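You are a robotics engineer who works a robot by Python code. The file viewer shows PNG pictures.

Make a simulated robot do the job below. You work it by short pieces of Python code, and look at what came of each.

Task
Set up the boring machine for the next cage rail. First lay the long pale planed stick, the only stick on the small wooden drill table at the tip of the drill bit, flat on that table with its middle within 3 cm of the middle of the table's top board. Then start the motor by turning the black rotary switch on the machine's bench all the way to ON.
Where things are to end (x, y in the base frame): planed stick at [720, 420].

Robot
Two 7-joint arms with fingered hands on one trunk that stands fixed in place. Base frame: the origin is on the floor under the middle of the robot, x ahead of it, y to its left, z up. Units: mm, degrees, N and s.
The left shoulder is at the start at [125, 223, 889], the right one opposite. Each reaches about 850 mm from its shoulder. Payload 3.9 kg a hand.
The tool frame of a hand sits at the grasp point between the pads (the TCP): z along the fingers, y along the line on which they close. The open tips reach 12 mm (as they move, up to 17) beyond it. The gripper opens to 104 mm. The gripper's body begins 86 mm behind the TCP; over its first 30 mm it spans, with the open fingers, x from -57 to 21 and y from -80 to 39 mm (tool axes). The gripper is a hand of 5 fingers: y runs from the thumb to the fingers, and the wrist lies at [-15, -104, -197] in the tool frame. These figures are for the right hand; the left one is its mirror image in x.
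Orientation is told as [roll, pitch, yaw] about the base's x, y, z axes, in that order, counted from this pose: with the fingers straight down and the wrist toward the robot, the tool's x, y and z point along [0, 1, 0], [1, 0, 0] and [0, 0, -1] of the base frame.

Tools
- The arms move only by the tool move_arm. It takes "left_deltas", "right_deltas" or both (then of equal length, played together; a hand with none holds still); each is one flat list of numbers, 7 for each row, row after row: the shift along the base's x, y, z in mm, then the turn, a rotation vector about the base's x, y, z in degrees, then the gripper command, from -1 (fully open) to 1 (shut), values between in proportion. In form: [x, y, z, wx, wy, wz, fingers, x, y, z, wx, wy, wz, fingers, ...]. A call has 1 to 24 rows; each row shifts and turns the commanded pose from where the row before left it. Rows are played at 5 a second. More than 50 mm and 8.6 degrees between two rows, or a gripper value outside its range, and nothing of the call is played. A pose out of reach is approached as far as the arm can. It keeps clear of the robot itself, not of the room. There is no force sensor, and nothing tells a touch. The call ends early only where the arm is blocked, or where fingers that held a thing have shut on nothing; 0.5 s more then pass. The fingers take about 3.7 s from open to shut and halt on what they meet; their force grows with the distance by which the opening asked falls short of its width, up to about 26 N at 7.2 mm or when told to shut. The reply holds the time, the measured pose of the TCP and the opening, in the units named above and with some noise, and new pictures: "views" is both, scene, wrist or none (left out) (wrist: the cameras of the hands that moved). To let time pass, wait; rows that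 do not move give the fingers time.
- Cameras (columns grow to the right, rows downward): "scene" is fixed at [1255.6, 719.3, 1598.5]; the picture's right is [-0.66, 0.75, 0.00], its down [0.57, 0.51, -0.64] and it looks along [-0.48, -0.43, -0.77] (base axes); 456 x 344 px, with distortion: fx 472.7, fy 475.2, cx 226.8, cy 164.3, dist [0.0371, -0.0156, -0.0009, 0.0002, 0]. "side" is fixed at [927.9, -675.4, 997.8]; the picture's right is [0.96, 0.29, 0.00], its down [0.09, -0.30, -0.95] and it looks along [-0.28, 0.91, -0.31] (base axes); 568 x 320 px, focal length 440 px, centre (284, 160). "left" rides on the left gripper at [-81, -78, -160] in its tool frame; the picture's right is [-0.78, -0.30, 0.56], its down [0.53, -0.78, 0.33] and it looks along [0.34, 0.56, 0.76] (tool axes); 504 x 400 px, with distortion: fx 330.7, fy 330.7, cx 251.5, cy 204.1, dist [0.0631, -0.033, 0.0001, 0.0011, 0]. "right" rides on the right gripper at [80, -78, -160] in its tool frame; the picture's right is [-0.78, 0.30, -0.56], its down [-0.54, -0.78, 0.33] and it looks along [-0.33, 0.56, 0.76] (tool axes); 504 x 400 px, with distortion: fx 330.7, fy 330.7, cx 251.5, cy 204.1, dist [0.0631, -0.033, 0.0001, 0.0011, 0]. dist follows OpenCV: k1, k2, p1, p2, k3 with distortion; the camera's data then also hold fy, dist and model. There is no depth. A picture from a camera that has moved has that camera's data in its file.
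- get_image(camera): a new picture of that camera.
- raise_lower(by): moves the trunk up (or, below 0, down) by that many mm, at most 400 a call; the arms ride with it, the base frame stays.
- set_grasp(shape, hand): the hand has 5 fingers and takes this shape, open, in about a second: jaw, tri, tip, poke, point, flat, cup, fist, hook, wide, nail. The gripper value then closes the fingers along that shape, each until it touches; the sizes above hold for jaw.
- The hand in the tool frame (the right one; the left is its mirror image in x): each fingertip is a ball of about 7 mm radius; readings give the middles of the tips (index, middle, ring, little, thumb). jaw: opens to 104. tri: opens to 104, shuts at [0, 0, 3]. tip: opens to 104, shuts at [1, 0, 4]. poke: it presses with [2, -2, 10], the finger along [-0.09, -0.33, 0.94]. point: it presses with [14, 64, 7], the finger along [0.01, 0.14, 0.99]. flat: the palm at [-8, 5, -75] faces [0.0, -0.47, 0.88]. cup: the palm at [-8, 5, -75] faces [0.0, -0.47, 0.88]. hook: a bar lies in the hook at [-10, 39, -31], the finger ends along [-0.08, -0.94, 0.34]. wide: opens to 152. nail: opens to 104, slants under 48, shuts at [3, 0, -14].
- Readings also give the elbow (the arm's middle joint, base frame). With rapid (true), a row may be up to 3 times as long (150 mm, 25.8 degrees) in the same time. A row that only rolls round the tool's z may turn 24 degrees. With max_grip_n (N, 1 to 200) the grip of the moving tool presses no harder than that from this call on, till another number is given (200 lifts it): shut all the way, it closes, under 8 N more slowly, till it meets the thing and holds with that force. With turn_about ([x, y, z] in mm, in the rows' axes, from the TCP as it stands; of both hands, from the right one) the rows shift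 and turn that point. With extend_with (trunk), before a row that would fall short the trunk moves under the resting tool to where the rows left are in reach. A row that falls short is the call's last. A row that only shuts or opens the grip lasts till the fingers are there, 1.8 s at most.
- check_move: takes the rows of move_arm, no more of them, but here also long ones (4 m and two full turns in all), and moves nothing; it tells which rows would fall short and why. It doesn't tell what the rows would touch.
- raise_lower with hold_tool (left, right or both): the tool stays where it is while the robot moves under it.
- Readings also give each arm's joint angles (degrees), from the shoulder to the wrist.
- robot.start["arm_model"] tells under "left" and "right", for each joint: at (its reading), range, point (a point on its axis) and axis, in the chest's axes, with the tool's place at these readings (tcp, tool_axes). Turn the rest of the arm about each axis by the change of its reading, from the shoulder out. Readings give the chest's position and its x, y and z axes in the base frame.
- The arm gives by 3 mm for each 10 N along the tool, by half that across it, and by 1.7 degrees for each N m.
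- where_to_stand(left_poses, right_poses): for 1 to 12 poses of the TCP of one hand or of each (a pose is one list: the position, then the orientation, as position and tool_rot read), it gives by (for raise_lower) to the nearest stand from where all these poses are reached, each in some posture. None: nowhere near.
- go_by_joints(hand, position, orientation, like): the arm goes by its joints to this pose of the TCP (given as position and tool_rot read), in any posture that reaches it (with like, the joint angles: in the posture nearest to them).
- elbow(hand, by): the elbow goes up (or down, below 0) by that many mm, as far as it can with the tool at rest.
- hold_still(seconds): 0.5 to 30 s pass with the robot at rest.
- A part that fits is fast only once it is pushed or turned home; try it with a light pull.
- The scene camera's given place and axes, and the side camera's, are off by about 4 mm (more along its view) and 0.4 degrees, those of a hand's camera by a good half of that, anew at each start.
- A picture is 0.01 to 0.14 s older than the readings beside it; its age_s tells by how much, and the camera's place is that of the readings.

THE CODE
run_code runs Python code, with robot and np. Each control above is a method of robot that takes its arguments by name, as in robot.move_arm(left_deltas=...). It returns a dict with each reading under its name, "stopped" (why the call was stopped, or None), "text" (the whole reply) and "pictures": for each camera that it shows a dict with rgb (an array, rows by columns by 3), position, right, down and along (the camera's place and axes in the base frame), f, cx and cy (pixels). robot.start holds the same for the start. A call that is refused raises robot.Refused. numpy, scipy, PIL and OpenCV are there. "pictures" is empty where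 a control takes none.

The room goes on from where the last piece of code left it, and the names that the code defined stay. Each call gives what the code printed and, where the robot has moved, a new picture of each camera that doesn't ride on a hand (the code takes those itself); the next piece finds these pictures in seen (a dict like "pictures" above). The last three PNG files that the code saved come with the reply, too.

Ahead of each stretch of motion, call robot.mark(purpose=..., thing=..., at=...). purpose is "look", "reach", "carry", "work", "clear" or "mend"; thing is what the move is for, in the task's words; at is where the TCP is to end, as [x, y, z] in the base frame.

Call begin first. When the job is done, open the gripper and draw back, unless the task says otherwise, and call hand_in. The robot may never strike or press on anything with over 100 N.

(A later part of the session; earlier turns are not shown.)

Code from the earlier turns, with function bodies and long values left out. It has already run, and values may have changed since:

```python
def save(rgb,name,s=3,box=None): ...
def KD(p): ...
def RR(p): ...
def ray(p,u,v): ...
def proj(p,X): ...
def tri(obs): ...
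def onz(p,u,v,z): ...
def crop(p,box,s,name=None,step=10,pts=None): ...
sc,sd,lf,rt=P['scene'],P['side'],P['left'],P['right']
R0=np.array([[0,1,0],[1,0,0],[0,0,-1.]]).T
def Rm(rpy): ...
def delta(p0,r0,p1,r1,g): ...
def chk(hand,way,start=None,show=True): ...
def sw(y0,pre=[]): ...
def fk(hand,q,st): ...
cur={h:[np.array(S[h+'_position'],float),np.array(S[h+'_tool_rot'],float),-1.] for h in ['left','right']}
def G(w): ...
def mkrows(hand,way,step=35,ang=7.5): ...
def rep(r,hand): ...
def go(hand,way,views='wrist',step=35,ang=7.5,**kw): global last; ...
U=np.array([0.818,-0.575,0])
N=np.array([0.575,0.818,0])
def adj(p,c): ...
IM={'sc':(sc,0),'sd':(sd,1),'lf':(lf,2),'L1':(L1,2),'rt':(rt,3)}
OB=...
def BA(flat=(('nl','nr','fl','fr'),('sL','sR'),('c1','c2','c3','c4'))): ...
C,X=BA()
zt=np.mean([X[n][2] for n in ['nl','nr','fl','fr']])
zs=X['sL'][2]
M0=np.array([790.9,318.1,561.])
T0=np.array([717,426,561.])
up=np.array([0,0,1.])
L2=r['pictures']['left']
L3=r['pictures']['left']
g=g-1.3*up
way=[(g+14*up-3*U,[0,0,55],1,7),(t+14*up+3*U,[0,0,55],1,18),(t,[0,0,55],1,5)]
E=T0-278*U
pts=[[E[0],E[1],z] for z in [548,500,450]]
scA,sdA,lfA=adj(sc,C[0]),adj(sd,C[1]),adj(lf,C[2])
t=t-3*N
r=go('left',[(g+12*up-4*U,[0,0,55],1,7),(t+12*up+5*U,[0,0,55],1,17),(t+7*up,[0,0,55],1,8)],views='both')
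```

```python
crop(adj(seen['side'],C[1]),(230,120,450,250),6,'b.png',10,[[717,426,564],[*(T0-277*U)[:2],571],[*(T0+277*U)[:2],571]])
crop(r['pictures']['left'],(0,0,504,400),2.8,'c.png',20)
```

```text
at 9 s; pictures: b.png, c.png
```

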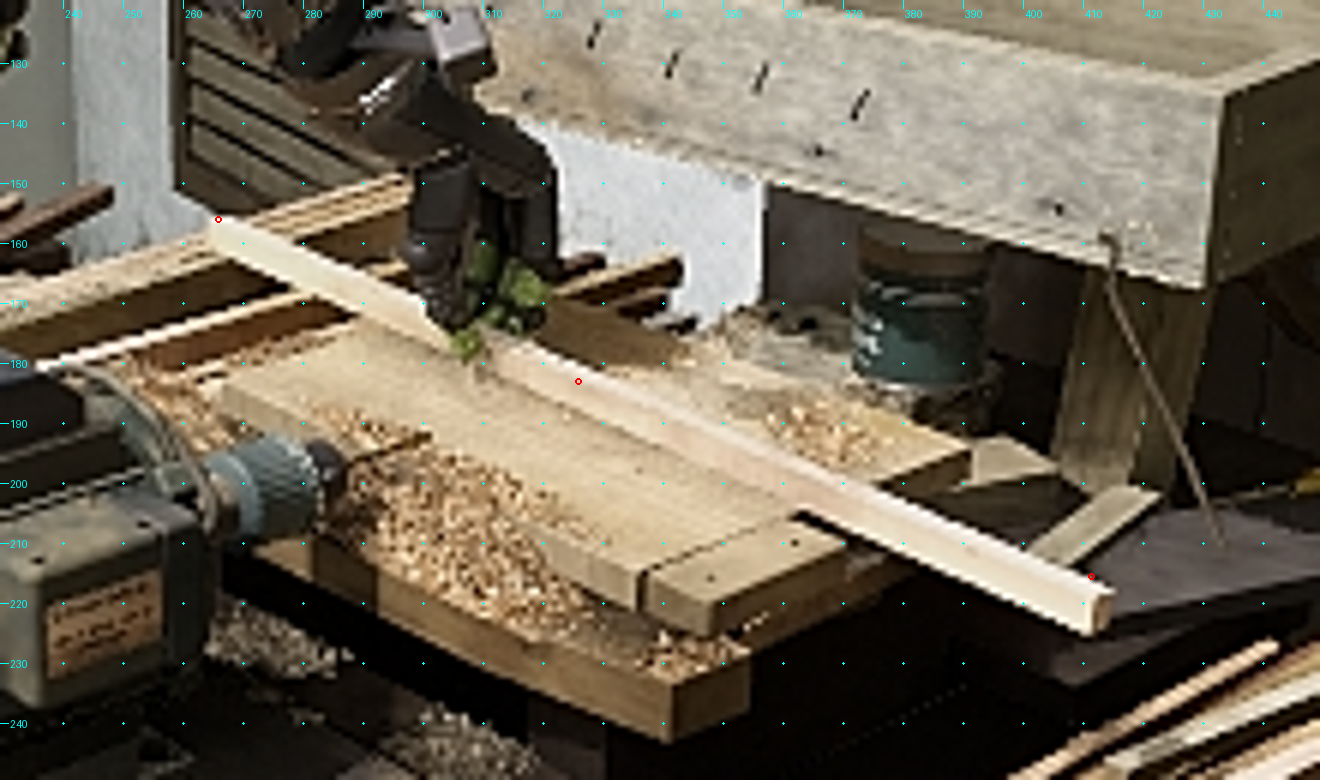

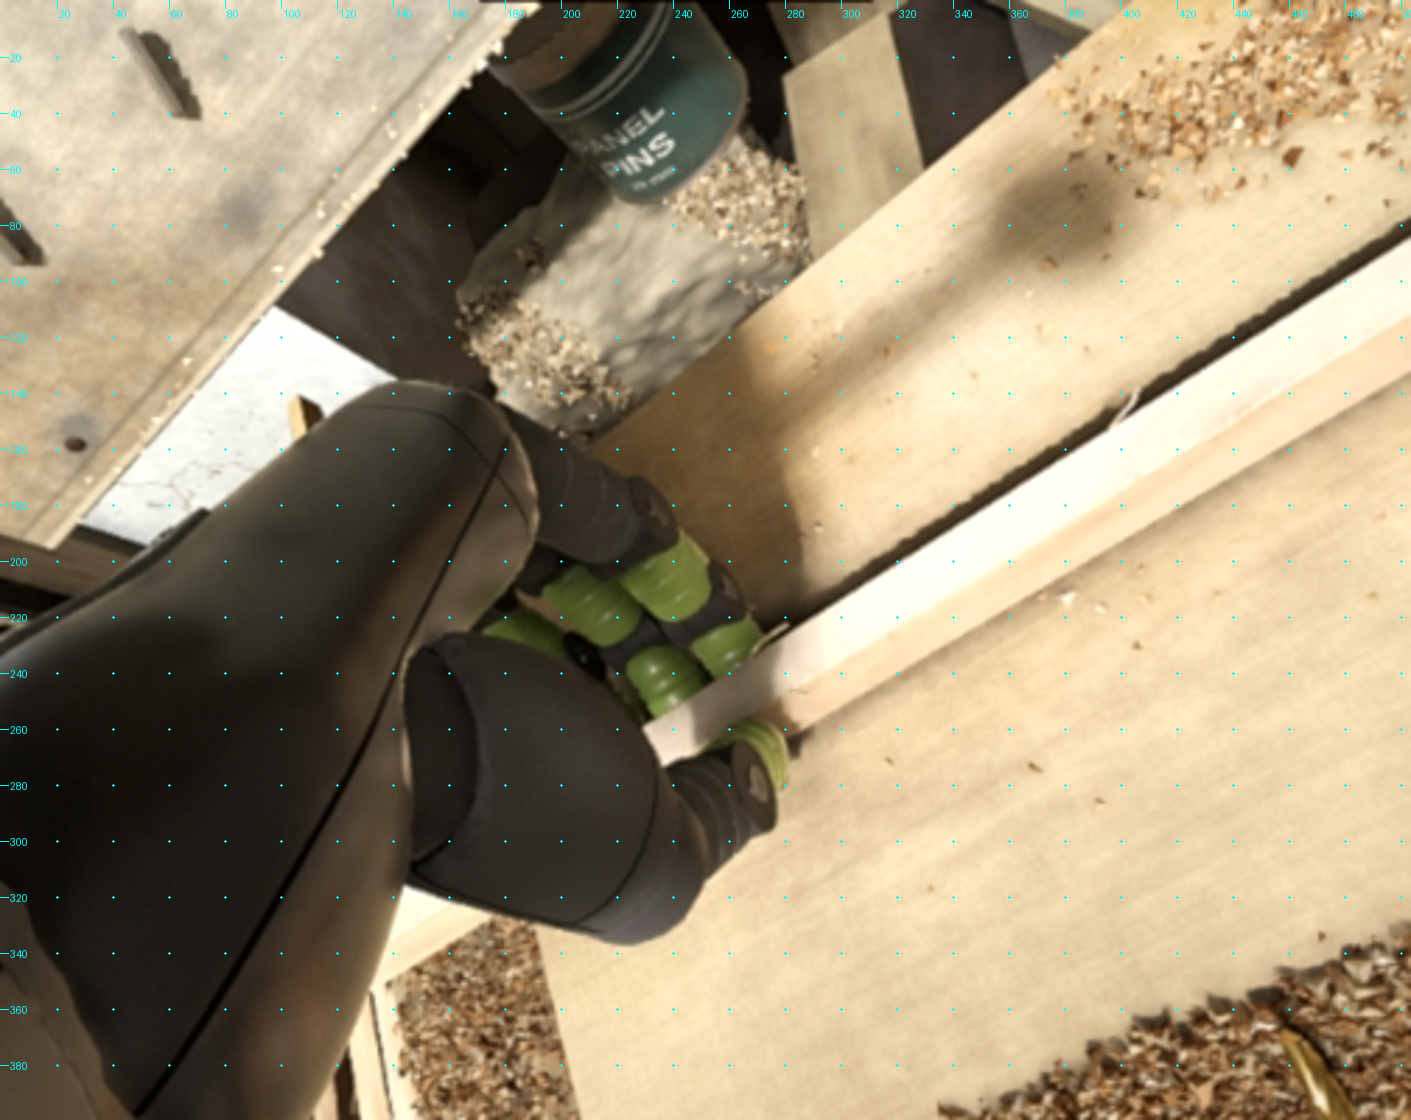

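```python
w1=[(t+0.3*up,[0,0,55],1,3.5)]
w2=[(t+45*up,[0,0,55],G(48),16),([560,450,730],[0,0,35],G(75),32),([500,440,780],[0,0,22],G(90),28)]
print(robot.check_move(left_deltas=mkrows('left',w1+w2)[0])['text'].split('\n')[0])
r=go('left',w1,views=None)
robot.mark(purpose='clear',thing='planed stick',at=[500,440,780])
last=r=robot.move_arm(left_deltas=[0,0,0,0,0,0,G(42)],views='wrist');rep(r,'left');cur['left'][2]=G(42)
crop(r['pictures']['left'],(0,0,504,400),2.5,'c.png',20)
```

```text
every row is in reach
stopped None t 10.0
position [658.4, 464.3, 562.4]
tool_rot [0.0, 0.1, 55.0]
width 16.3
fingertips [[-7.2, 14.5, 3.1], [10.2, 16.0, 3.1], [26.1, 16.1, -0.3], [42.8, 12.9, -12.5], [-2.2, -6.3, 0.5]]
joint angles [-54.2, 128.4, 46.9, 81.7, 60.0, -58.1, 102.5]
elbow [337.9, 468.5, 919.5]
chest [93.0, 0.6, 904.0]
stopped None t 11.7
position [658.7, 463.8, 562.7]
tool_rot [0.1, 0.1, 55.0]
width 45.5
fingertips [[-6.0, 33.6, 3.6], [10.6, 28.1, 3.6], [28.3, 29.4, 0.4], [42.9, 31.0, -12.4], [-0.1, -28.3, 3.5]]
joint angles [-54.2, 128.4, 46.9, 81.6, 60.1, -58.1, 102.4]
elbow [337.9, 468.5, 919.5]
chest [93.0, 0.5, 904.0]
at 12 s; pictures: scene, side, c.png
```

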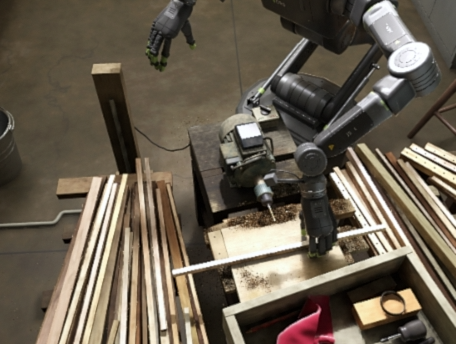

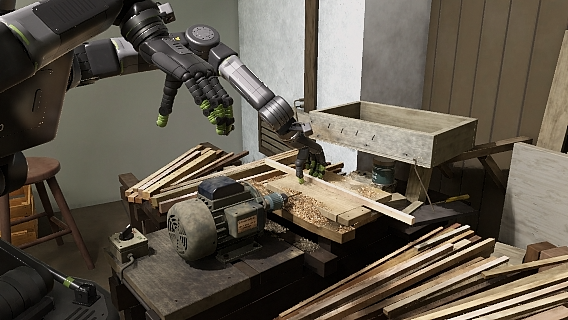

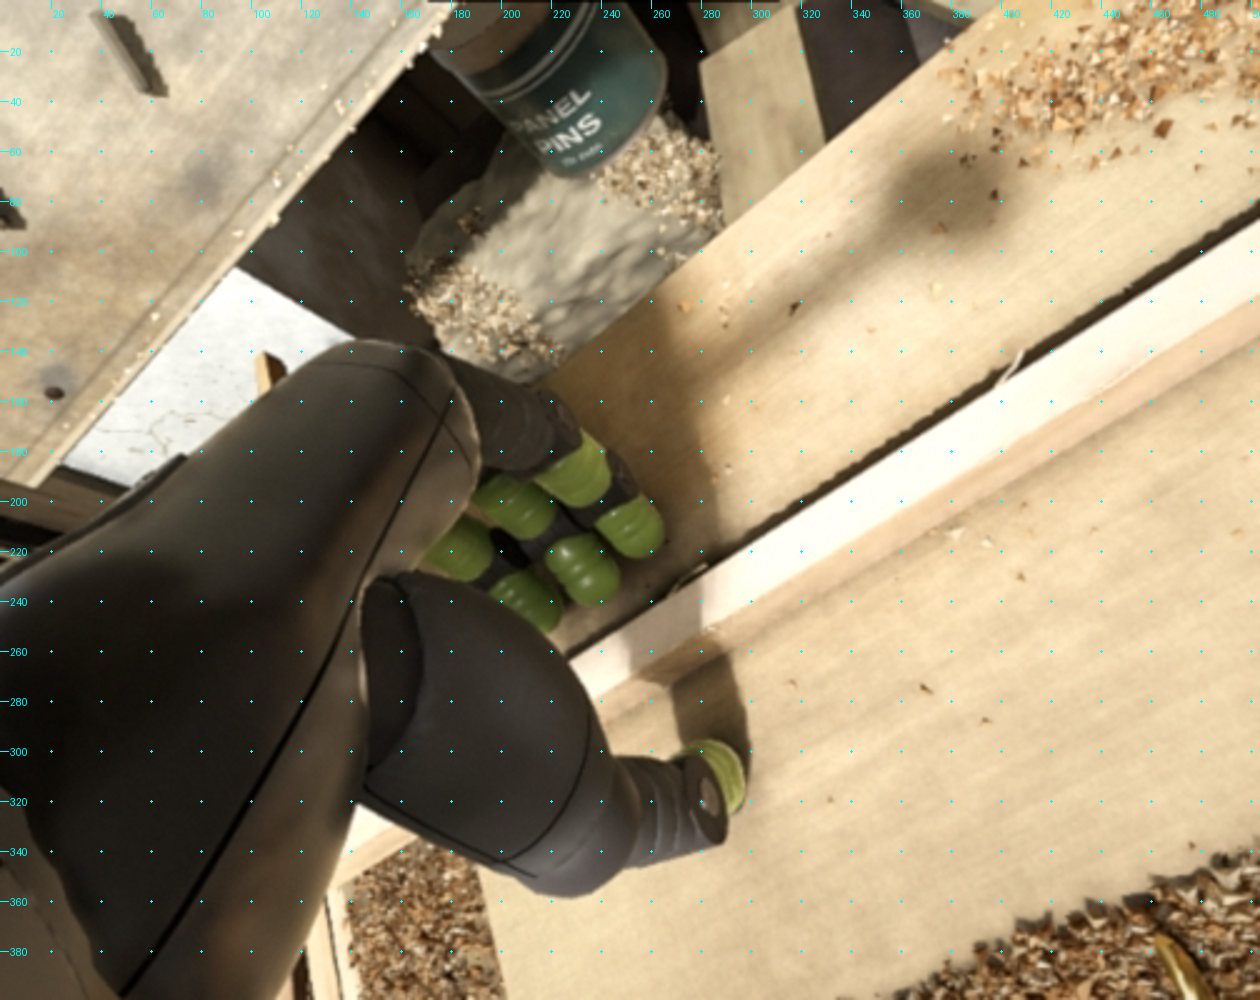

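```python
w2=[(t+45*up,[0,0,55],G(48),16),([560,450,730],[0,0,35],G(85),32),([500,440,780],[0,0,22],-1,28)]
tx=robot.check_move(left_deltas=mkrows('left',w2)[0])['text'].split('\n')[0];print(tx)
assert 'every row' in tx
r=go('left',w2)
L5=r['pictures']['left']
pts=[[717,426,564],[*(T0-277*U)[:2],564],[*(T0+277*U)[:2],564]]
def avg(cam,n=6):
    ps=[robot.get_image(camera=cam)['pictures'][cam] for i in range(n)]
    p=dict(ps[-1]);p['rgb']=np.mean([q['rgb'] for q in ps],0)
    for k in ['position','right','down','along']: p[k]=np.mean([q[k] for q in ps],0)
    return p
s2=adj(avg('scene',2),C[0]);d2=adj(avg('side',2),C[1])
crop(s2,(160,190,400,310),6,'a.png',10,pts)
crop(d2,(250,140,430,245),7,'b.png',10,pts)
crop(adj(L5,C[2]),(0,0,504,400),2.5,'c.png',20,pts)
```

```text
every row is in reach
stopped None t 14.4
position [500.3, 438.1, 781.2]
tool_rot [-0.3, 0.1, 22.0]
width 98.5
fingertips [[-6.0, 56.2, 3.9], [10.9, 59.4, 4.2], [28.3, 59.6, 0.7], [42.0, 54.0, -18.5], [-0.5, -58.8, 2.4]]
joint angles [-8.6, 88.9, 52.1, 121.9, 70.1, -84.0, 51.8]
elbow [142.7, 549.8, 891.9]
chest [91.0, 2.4, 905.2]
at 14 s; pictures: scene, side, a.png, b.png, c.png
```

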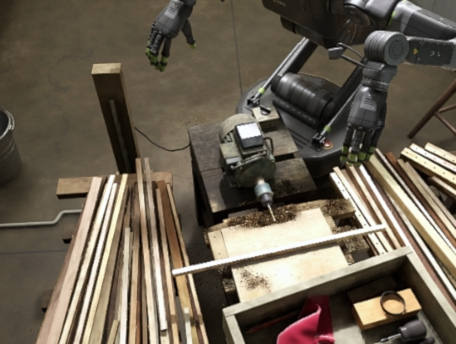

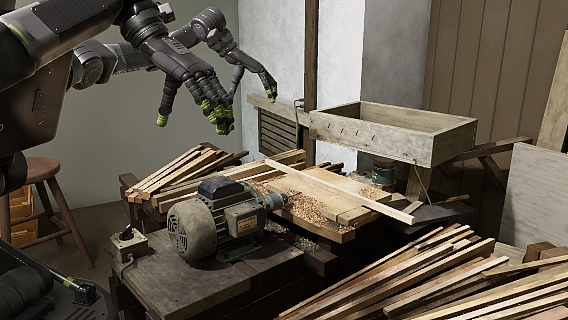

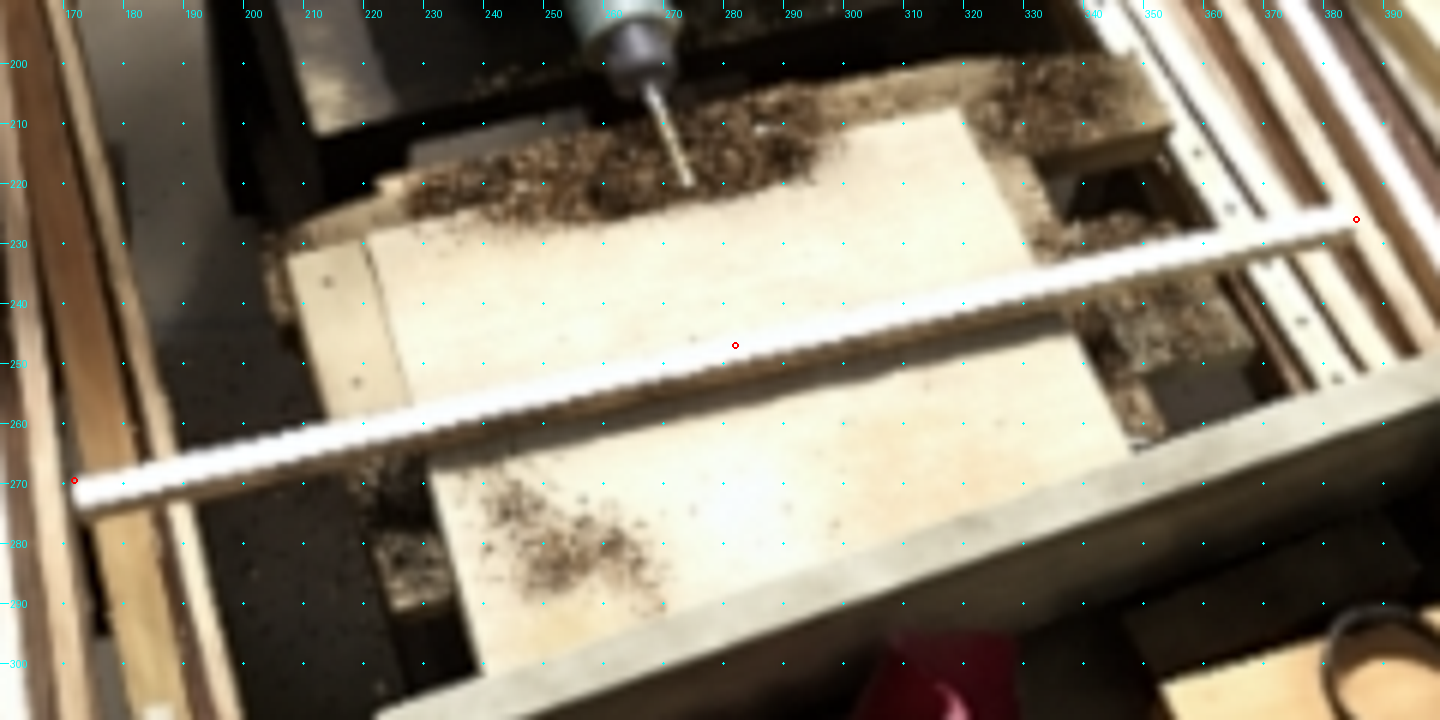

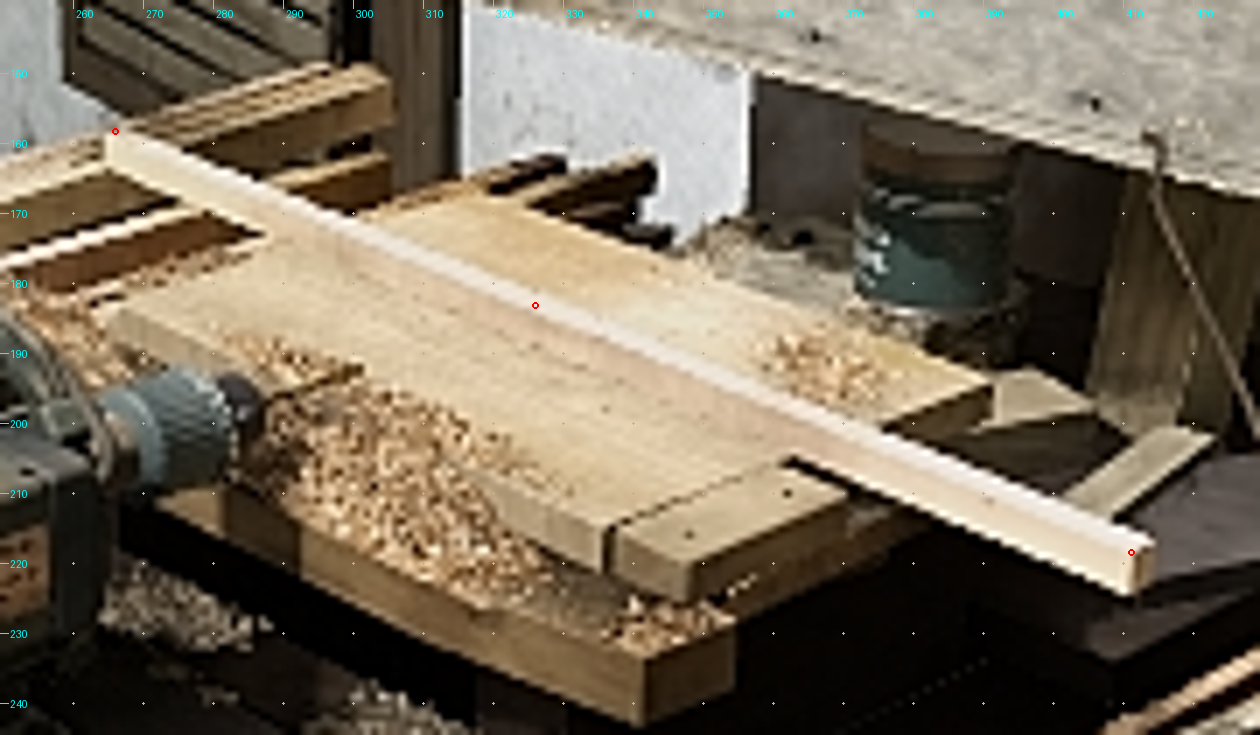

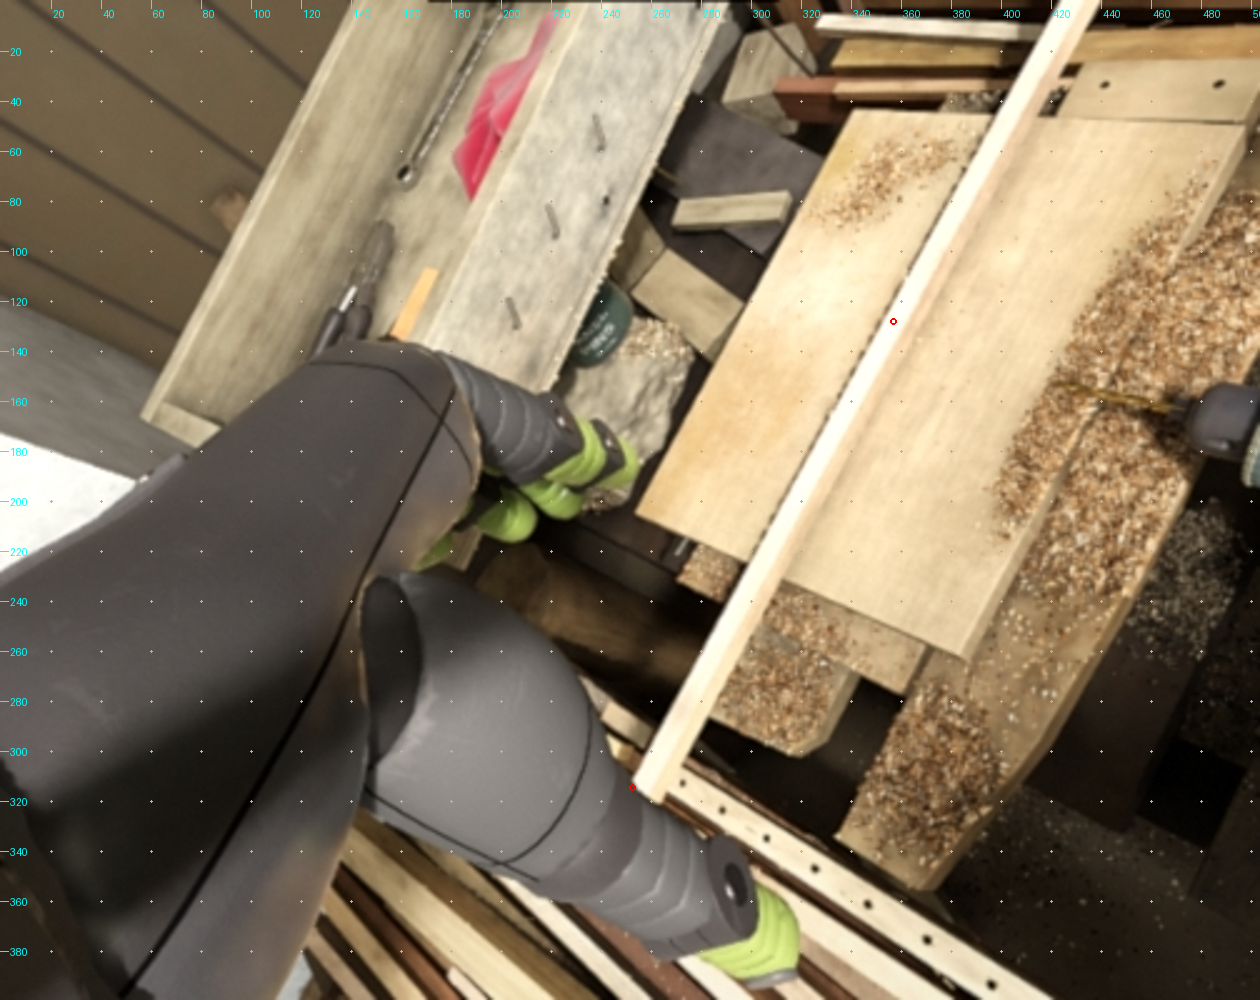

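```python
a=tri([(s2,385.3,225),(d2,266,158.5),(adj(L5,C[2]),256.5,317.5)]);b=tri([(s2,171.8,271.7),(d2,413,217.7)]);print(a,b,(a[0]+b[0])/2)
print('bar tip',tri([(scA,270,109.3),(sdA,129,223.8)]),'bar tail',tri([(scA,259.8,105),(sdA,121,232.3)]))
for s in [300,320,340,360,380]: q=X['bit']-s*N;print(s,q.round(),proj(sdA,q).round(),proj(scA,q).round())
for z in [400,500,600,700]: print('post top if z',onz(scA,107,68,z))
print('post foot',onz(adj(rt,C[3]),(1280-857)/1.7,640/1.7,20))
K=np.array([339,68.5,0]);y0=9
cur['right']=[np.array(last['right_position']),np.array(last['right_tool_rot']),-1.]
wA=[([400,45,730],[0,0,7],G(60),30),(K+620*up,[0,0,y0],G(42),25)]
wB=[(K+541*up,[0,0,y0],G(40),40)]
wC=[(K+541*up,[0,0,y0-100],1)]
rows=mkrows('right',wA+wB)[0];print(len(rows)//7)
n=24-len(rows)//7
rows+=[0,0,0,0,0,-105/n,1]*n
print(robot.check_move(right_deltas=rows)['text'])
```

```text
(array([488.4, 582.5, 563. ]), [1.3, 2.9, 2.8]) (array([947.7, 270.7, 564.5]), [0.1, 0.1]) [718.05 426.6  563.75]
bar tip (array([336.1,  85.3, 548.2]), [1.1, 1.1]) bar tail (array([341.9,  47.7, 546.8]), [0.7, 0.7])
300 [492. 116. 556.] [[198. 224.]] [[246. 139.]]
320 [481.  99. 556.] [[190. 227.]] [[244. 134.]]
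340 [469.  83. 556.] [[181. 229.]] [[243. 129.]]
360 [458.  67. 556.] [[173. 232.]] [[241. 125.]]
380 [446.  50. 556.] [[164. 235.]] [[239. 120.]]
post top if z [ 458.9 -628.7  400. ]
post top if z [ 525.5 -516.2  500. ]
post top if z [ 592.1 -403.7  600. ]
post top if z [ 658.7 -291.2  700. ]
post foot [ 673.7 -597.9   20. ]
16
every row is in reach
right fingertips at the last pose, as now bent (base frame): [[337.0, 10.0, 539.0], [320.0, 11.0, 538.0], [303.0, 13.0, 542.0], [289.0, 16.0, 561.0], [344.0, 127.0, 540.0]]
at 14 s; pictures: scene, side
```

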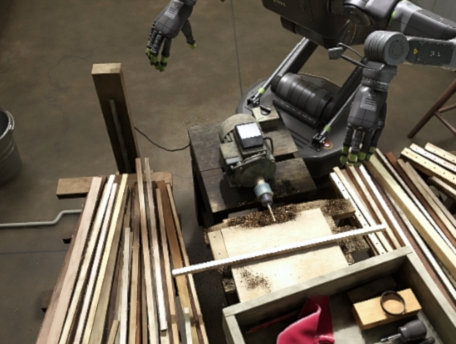

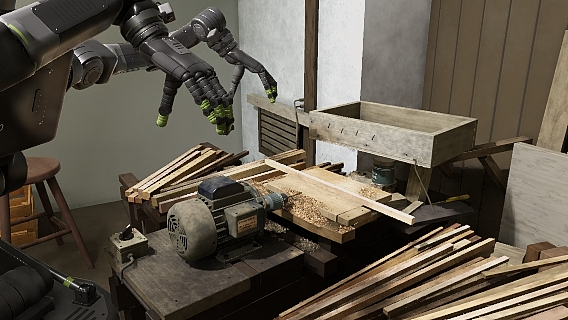

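```python
robot.mark(purpose='reach',thing='black rotary switch',at=[338,75,542])
wA=[([400,48,730],[0,0,7],G(60),30),([338,75,612],[0,0,y0],G(42),25)]
tx=robot.check_move(right_deltas=mkrows('right',wA)[0])['text'].split('\n')[0];print(tx)
assert 'every row' in tx
r=go('right',wA);print(r['text'])
R1=avg('right',5)
crop(adj(R1,C[3]),(0,0,504,400),2.5,'a.png',20,[X[n] for n in ['c1','c2','c3','c4']])
crop(adj(R1,C[3]),(120,170,290,320),8,'b.png',10,[X[n] for n in ['c1','c2','c3','c4']]+[[336.1,85.3,548.2],[341.9,47.7,546.8]])
```

```text
every row is in reach
stopped None t 18.3
position [338.7, 76.2, 613.7]
tool_rot [-0.3, 0.2, 8.7]
width 41.5
fingertips [[5.8, 28.7, 3.6], [-11.1, 27.8, 4.5], [-27.5, 28.5, 0.0], [-43.0, 31.4, -12.0], [0.6, -29.3, 2.8]]
joint angles [108.5, -5.9, -104.3, 130.9, -132.4, 106.9, -53.3]
elbow [446.8, -170.8, 852.5]
chest [91.5, 2.1, 904.3]
time_s: 18.3
left_position: [498.6, 437.9, 781.7]
left_tool_rot: [0.0, 0.4, 22.1]
left_width: 98.0
left_shape: jaw
left_fingertips: [[-6.0, 56.2, 3.9], [10.9, 59.4, 4.2], [28.3, 59.6, 0.7], [43.0, 56.2, -18.2], [-0.5, -58.8, 2.4]]
left_joint angles: [-8.6, 89.3, 52.1, 121.8, 70.4, -84.2, 51.9]
left_elbow: [141.5, 553.2, 892.6]
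right_position: [338.7, 76.2, 613.7]
right_tool_rot: [-0.3, 0.2, 8.7]
right_width: 41.5
right_shape: jaw
right_fingertips: [[5.8, 28.7, 3.6], [-11.1, 27.8, 4.5], [-27.5, 28.5, 0.0], [-43.0, 31.4, -12.0], [0.6, -29.3, 2.8]]
right_joint angles: [108.5, -5.9, -104.3, 130.9, -132.4, 106.9, -53.3]
right_elbow: [446.8, -170.8, 852.5]
right joints allow a turn about the tool's z of: [260.0, -90.0]
trunk travel left (down, up): [-45.0, 347.0]
chest position: [91.5, 2.1, 904.3]
chest axes: [[0.9108, -0.001, -0.4128], [0.0, 1.0, -0.0025], [0.4128, 0.0022, 0.9108]]
at 20 s; pictures: scene, side, a.png, b.png
```

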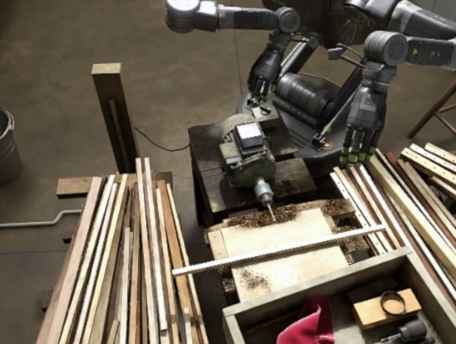

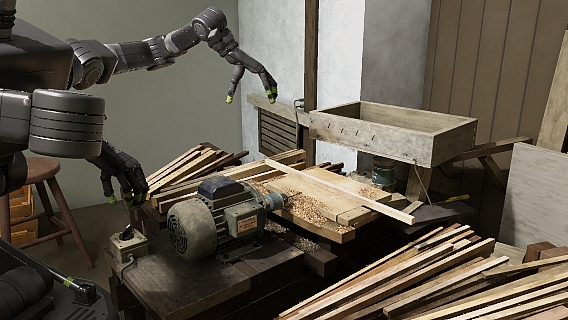

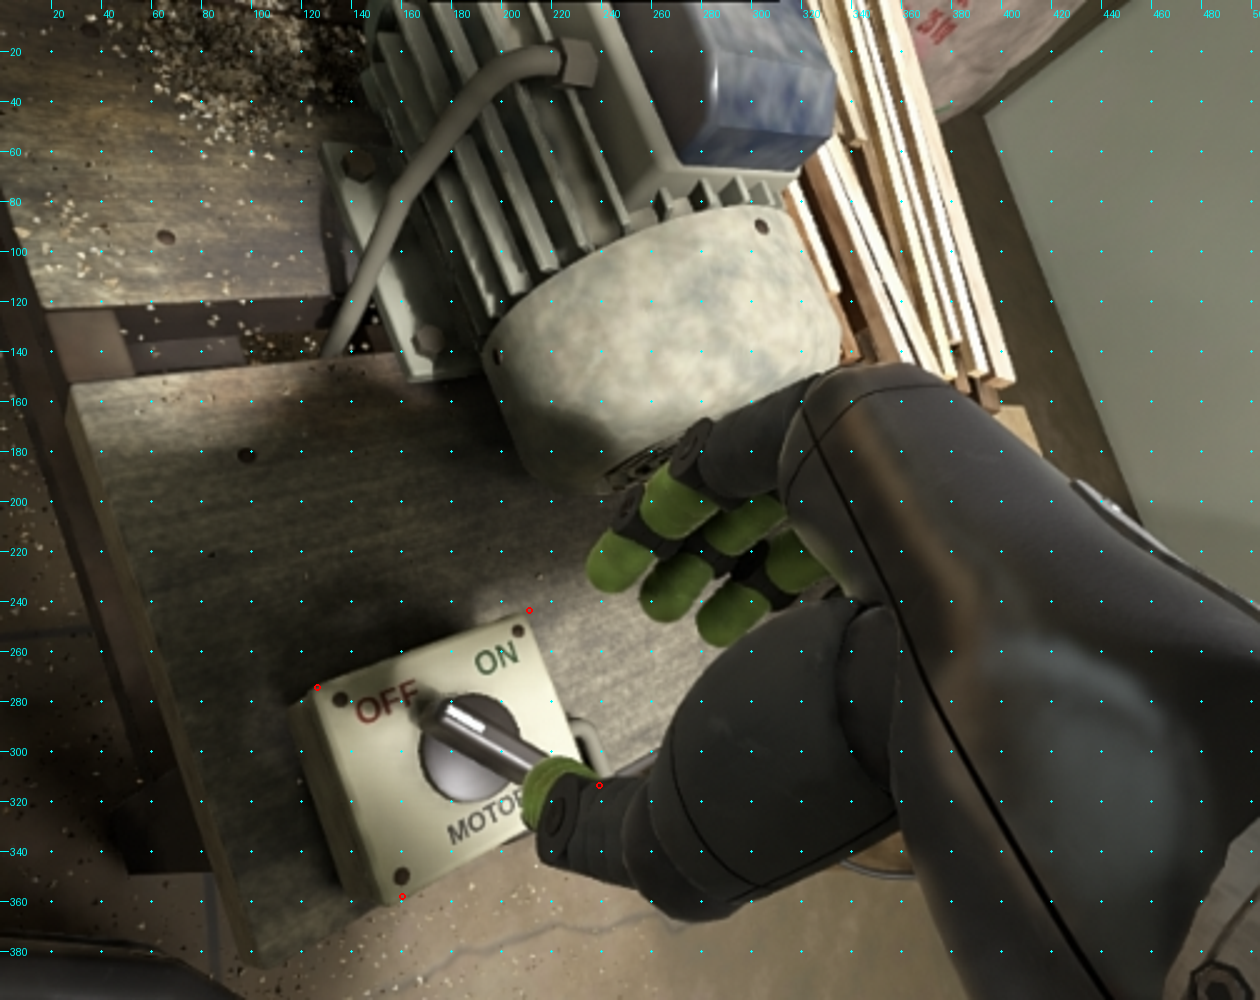

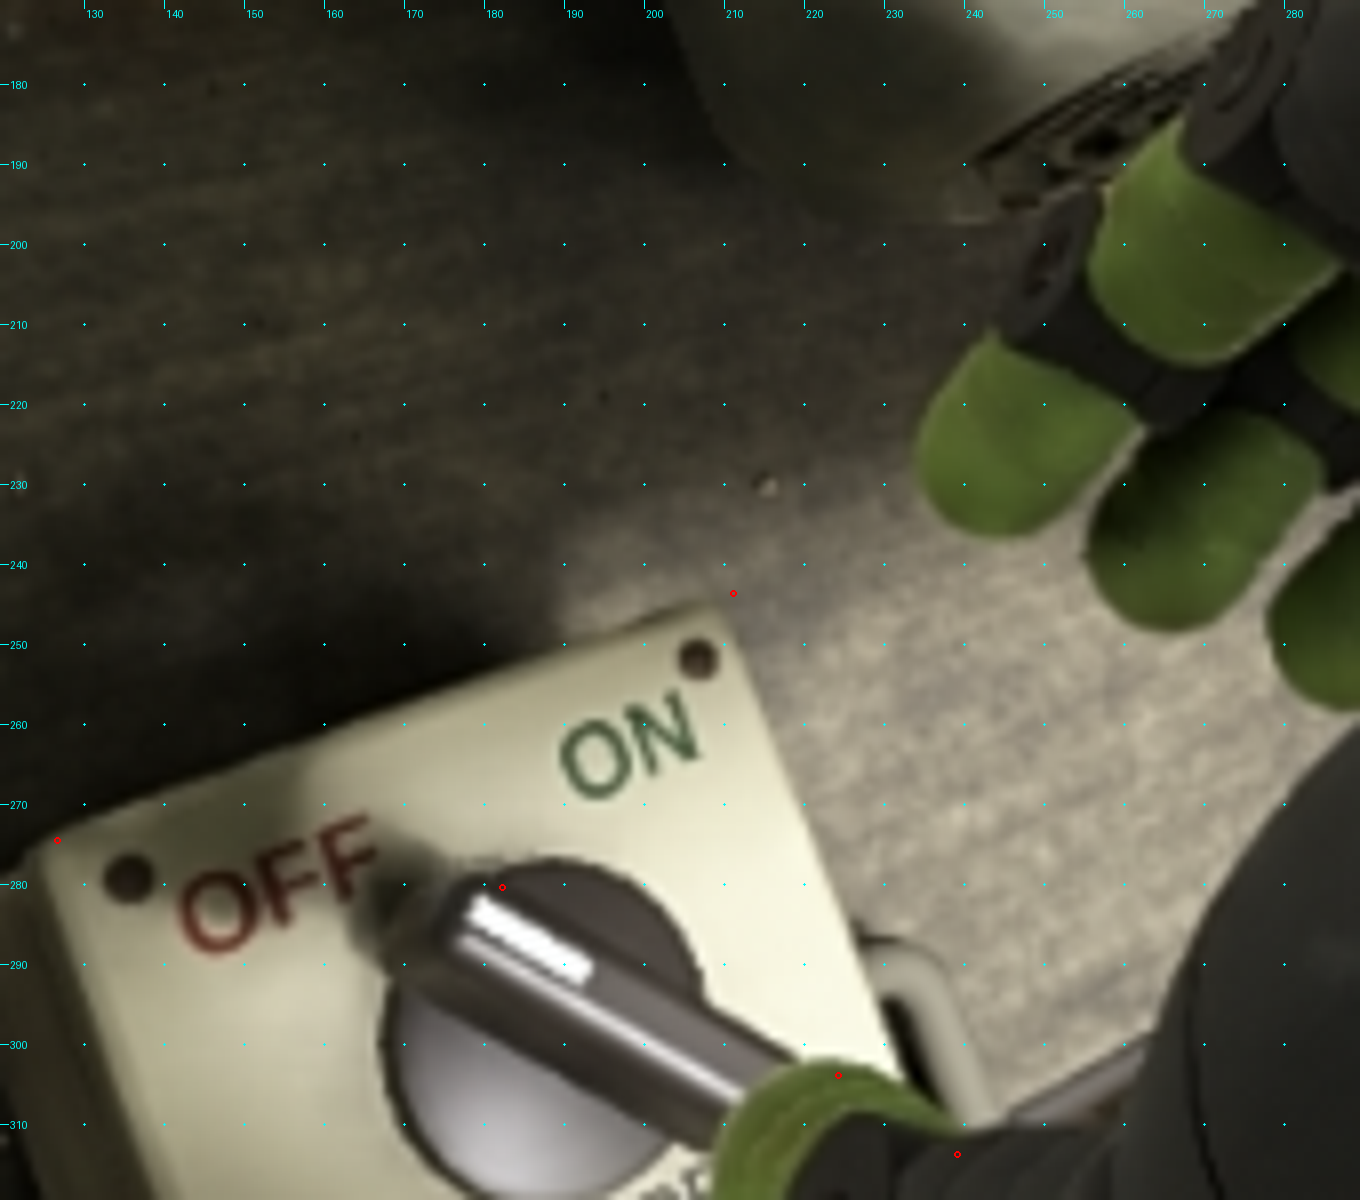

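```python
IM['R1']=(R1,3);IM['L2']=(L2,2)
OB['screw'].append(('L2',480.5,217));OB['screw2'].append(('L2',411.5,142.5))
OB['c2'].append(('R1',209,244.3));OB['c3'].append(('R1',123.5,275.5));OB['c4'].append(('R1',156.5,361))
OB['wm']=[('sd',127.5,225.6),('R1',185.7,287)]
OB['bs']=[('sd',144,238),('R1',206.7,252)]
C,X=BA()
r1=adj(R1,C[3]);zb=X['c2'][2];zk=X['wm'][2]
def tips(r,h):
    R=Rm(r[h+'_tool_rot']).as_matrix()@R0
    return np.array(r[h+'_position'])+np.array(r[h+'_fingertips'])@R.T
print('tips px',proj(r1,tips(last,'right')).round(1),proj(R1,tips(last,'right')).round(1))
s1,s2_,s3=onz(r1,206.7,252,zb),onz(r1,135.5,279.3,zb),onz(r1,160.3,350,zb)
print('screws',s1,s2_,s3,(s1+s3)/2)
for z in [zb+3,zb+5,zb+7]:
    e=np.array([onz(r1,u,v,z) for u,v in [(188,276.7),(200,281),(207,291),(169,300),(174,313),(186,319.5),(200,315)]])
    A=np.c_[2*e[:,:2],np.ones(len(e))];s=np.linalg.lstsq(A,(e[:,:2]**2).sum(1),rcond=None)[0];print('disc',z,s[:2],np.sqrt(s[2]+s[0]**2+s[1]**2))
print('bar far edge',onz(r1,208,294.5,zk-1),onz(r1,219,301.5,zk-1),'near hl',onz(r1,177,287,zk),onz(r1,212,307.5,zk),'mark',onz(r1,178.5,283,zk),onz(r1,193,291,zk),'tip',onz(r1,175,281,zk-1))
print('ON',onz(r1,198,263,zb),'OFF',onz(r1,154,280,zb))
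p=adj(avg('side',2),C[1]);crop(p,(90,180,170,270),12,'a.png',10,tips(last,'right'))
p=adj(avg('scene',2),C[0]);crop(p,(230,60,300,135),14,'b.png',10,tips(last,'right'))
crop(r1,(115,200,310,370),7,'c.png',10,tips(last,'right'))
```

```text
[[-0.36  1.37 -3.49  0.17  0.02  0.32]
 [-0.22  0.87  1.58  0.11 -0.43 -0.04]
 [-0.7   1.15  0.62  0.24 -0.03 -0.06]
 [ 1.64 -0.5   0.95 -0.04 -0.11 -0.04]] 11.738506992671216
sL [563.2 477.  564. ] [1.3 1.3 2.2]
sR [1018.2  158.8  564. ] [1.7 2.  2.1]
nl [545.5 421.2 547.6] [1.3 1.3 2.2]
nr [774.  269.3 547.8] [1.1 1.3 2.2]
fl [652.9 597.7 547.8] [1.8 1.8 2.3]
fr [891.4 440.6 547.6] [1.2 1.4 2.2]
screw [801.4 272.2 548.3] [1.1 1.3 2.2]
screw2 [828.8 314.6 548. ] [1.1 1.4 2.4]
blk [804.5 251.1 547.1] [1.2 1.3 2.5]
blk2 [849.9 320.4 548. ] [1.2 1.5 2.7]
bit [664.7 361.3 556. ] [1.1 1.2 2.2]
c1 [351.5  22.1 522.9] [2.  2.3 2.5]
c2 [385.6  76.  523. ] [1.5 1.8 2.5]
c3 [323.3 116.8 523. ] [1.4 1.6 2.5]
c4 [290.6  62.3 522.8] [1.5 1.8 2.5]
wm [334.8  79.9 547.2] [1.5 1.8 2.7]
bs [377.5  74.7 525.2] [1.6 1.8 2.5]
tips px [[245.9 224.5]
 [265.3 239.7]
 [289.  249.7]
 [320.1 253.4]
 [220.9 318.6]] [[249.1 223.4]
 [268.4 238.5]
 [292.  248.5]
 [323.  252.3]
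 [224.7 316.7]]
screws [378.6  74.  523. ] [326.  108.3 523. ] [297.4  64.1 523. ] [338.    69.05 523.  ]
disc 525.97045656099 [337.67188826  67.12433388] 16.043272486619852
disc 527.97045656099 [336.96079123  67.71730768] 15.922202979702565
disc 529.97045656099 [336.28795783  68.31118029] 15.796788723075203
bar far edge [340.9  62.1 546.2] [341.8  51.8 546.2] near hl [331.2  85.3 547.2] [334.7  54.8 547.2] mark [334.   86.  547.2] [335.8  73.7 547.2] tip [334.   88.6 546.2]
ON [365.9  75.2 523. ] OFF [333.5  96.9 523. ]
at 24 s; pictures: a.png, b.png, c.png
```

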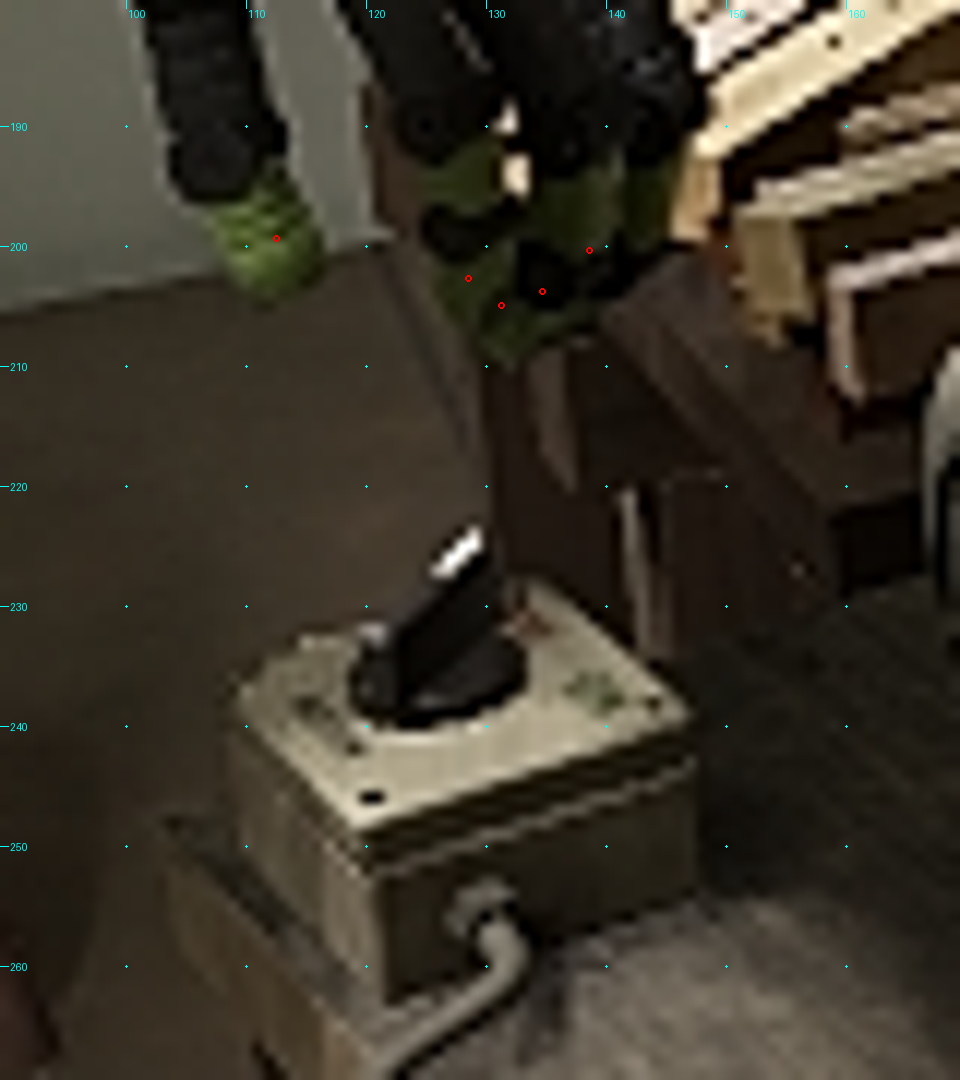

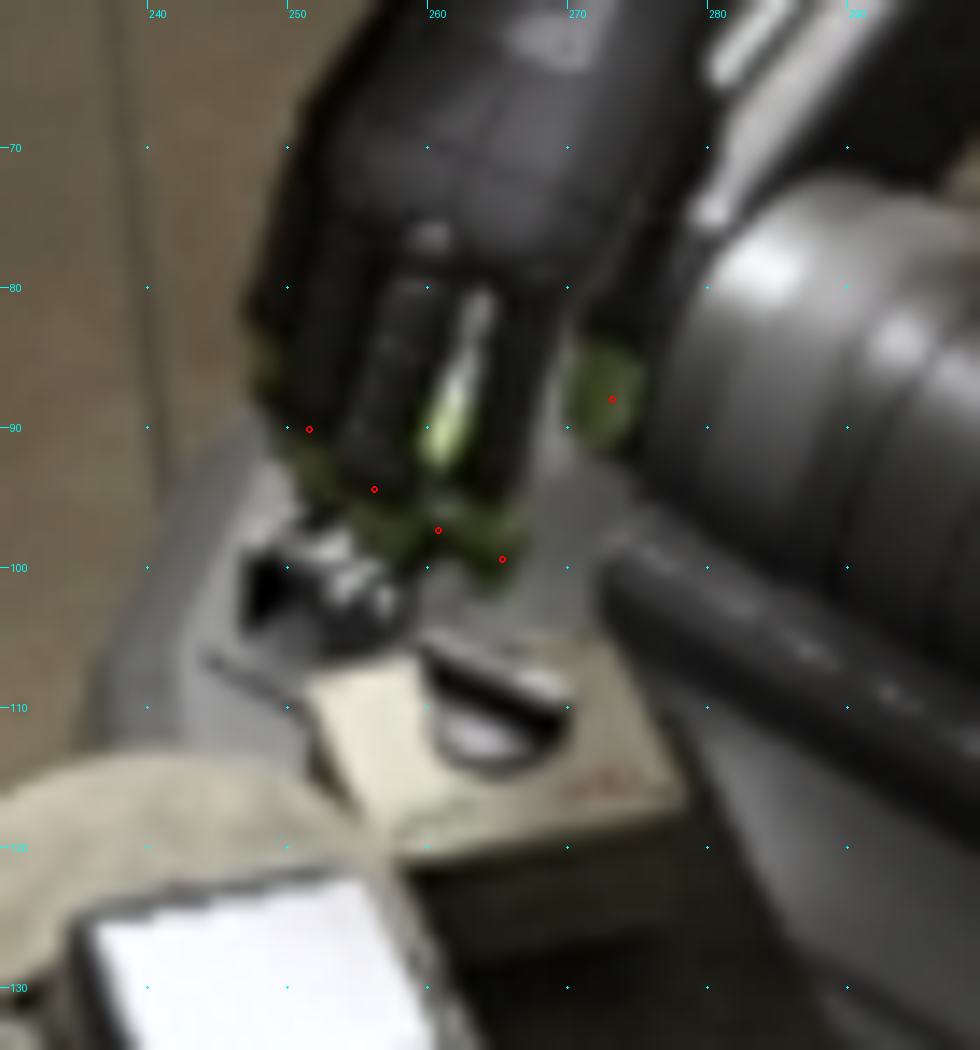

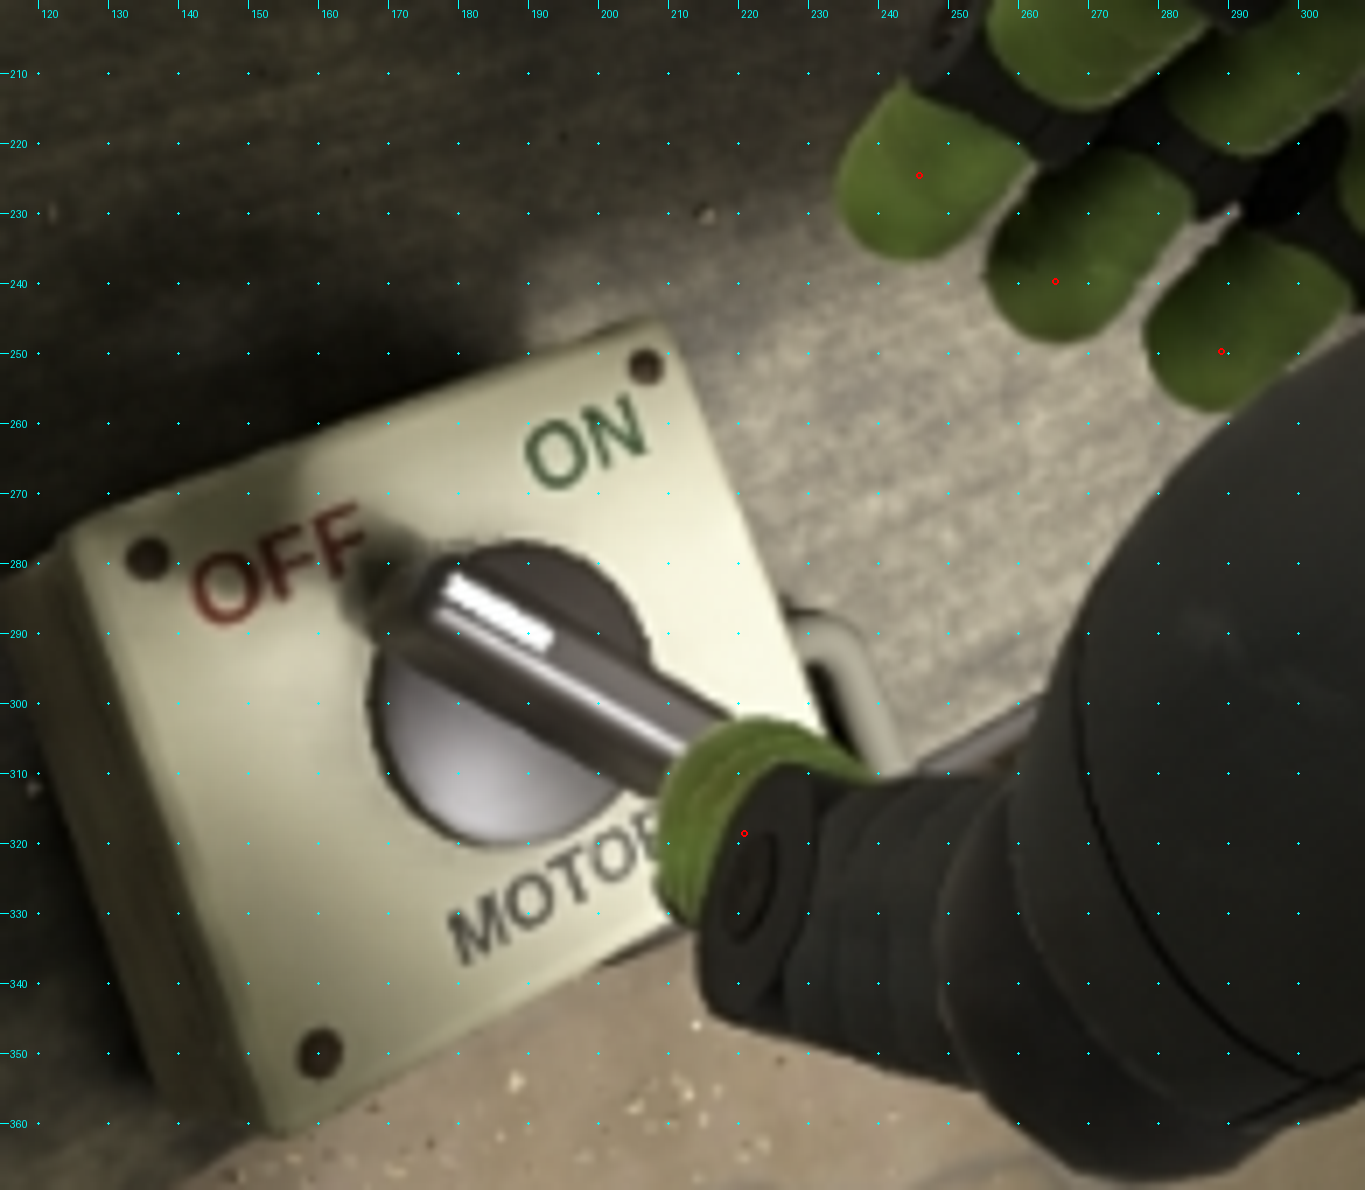

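```python
KC=np.array([336.7,68.2,0]);bd=np.array([np.cos(np.radians(97)),np.sin(np.radians(97)),0])
gk=KC+8*bd+543.5*up
wB=[(gk+22*up,[0,0,7],G(38),17),(gk,[0,0,7],G(34),8)]
rows=mkrows('right',wB)[0]
tx=robot.check_move(right_deltas=rows+[0,0,0,0,0,-6,1]*17)['text'].split('\n')[0];print(tx)
assert 'every row' in tx
robot.mark(purpose='reach',thing='black rotary switch',at=[float(x) for x in gk])
r=go('right',wB)
R2=r['pictures']['right']
crop(adj(R2,C[3]),(110,150,350,370),5.5,'a.png',10,[KC+547*up+k*bd for k in [-20,0,20]]+[X['wm'],X['c2'],X['c3'],X['c4']])
p=adj(avg('side',1),C[1]);crop(p,(90,190,190,270),12,'b.png',10)
```

```text
every row is in reach
stopped None t 27.6
position [335.1, 75.8, 543.6]
tool_rot [0.0, -0.2, 6.9]
width 35.9
fingertips [[6.3, 24.0, 4.5], [-11.1, 24.1, 4.4], [-27.2, 24.4, -0.5], [-42.7, 26.6, -12.0], [-0.4, -25.1, 2.1]]
joint angles [88.5, -2.3, -108.4, 125.4, -153.2, 111.7, -62.3]
elbow [416.5, -189.8, 742.7]
chest [91.3, 2.1, 904.5]
at 29 s; pictures: scene, side, a.png, b.png
```

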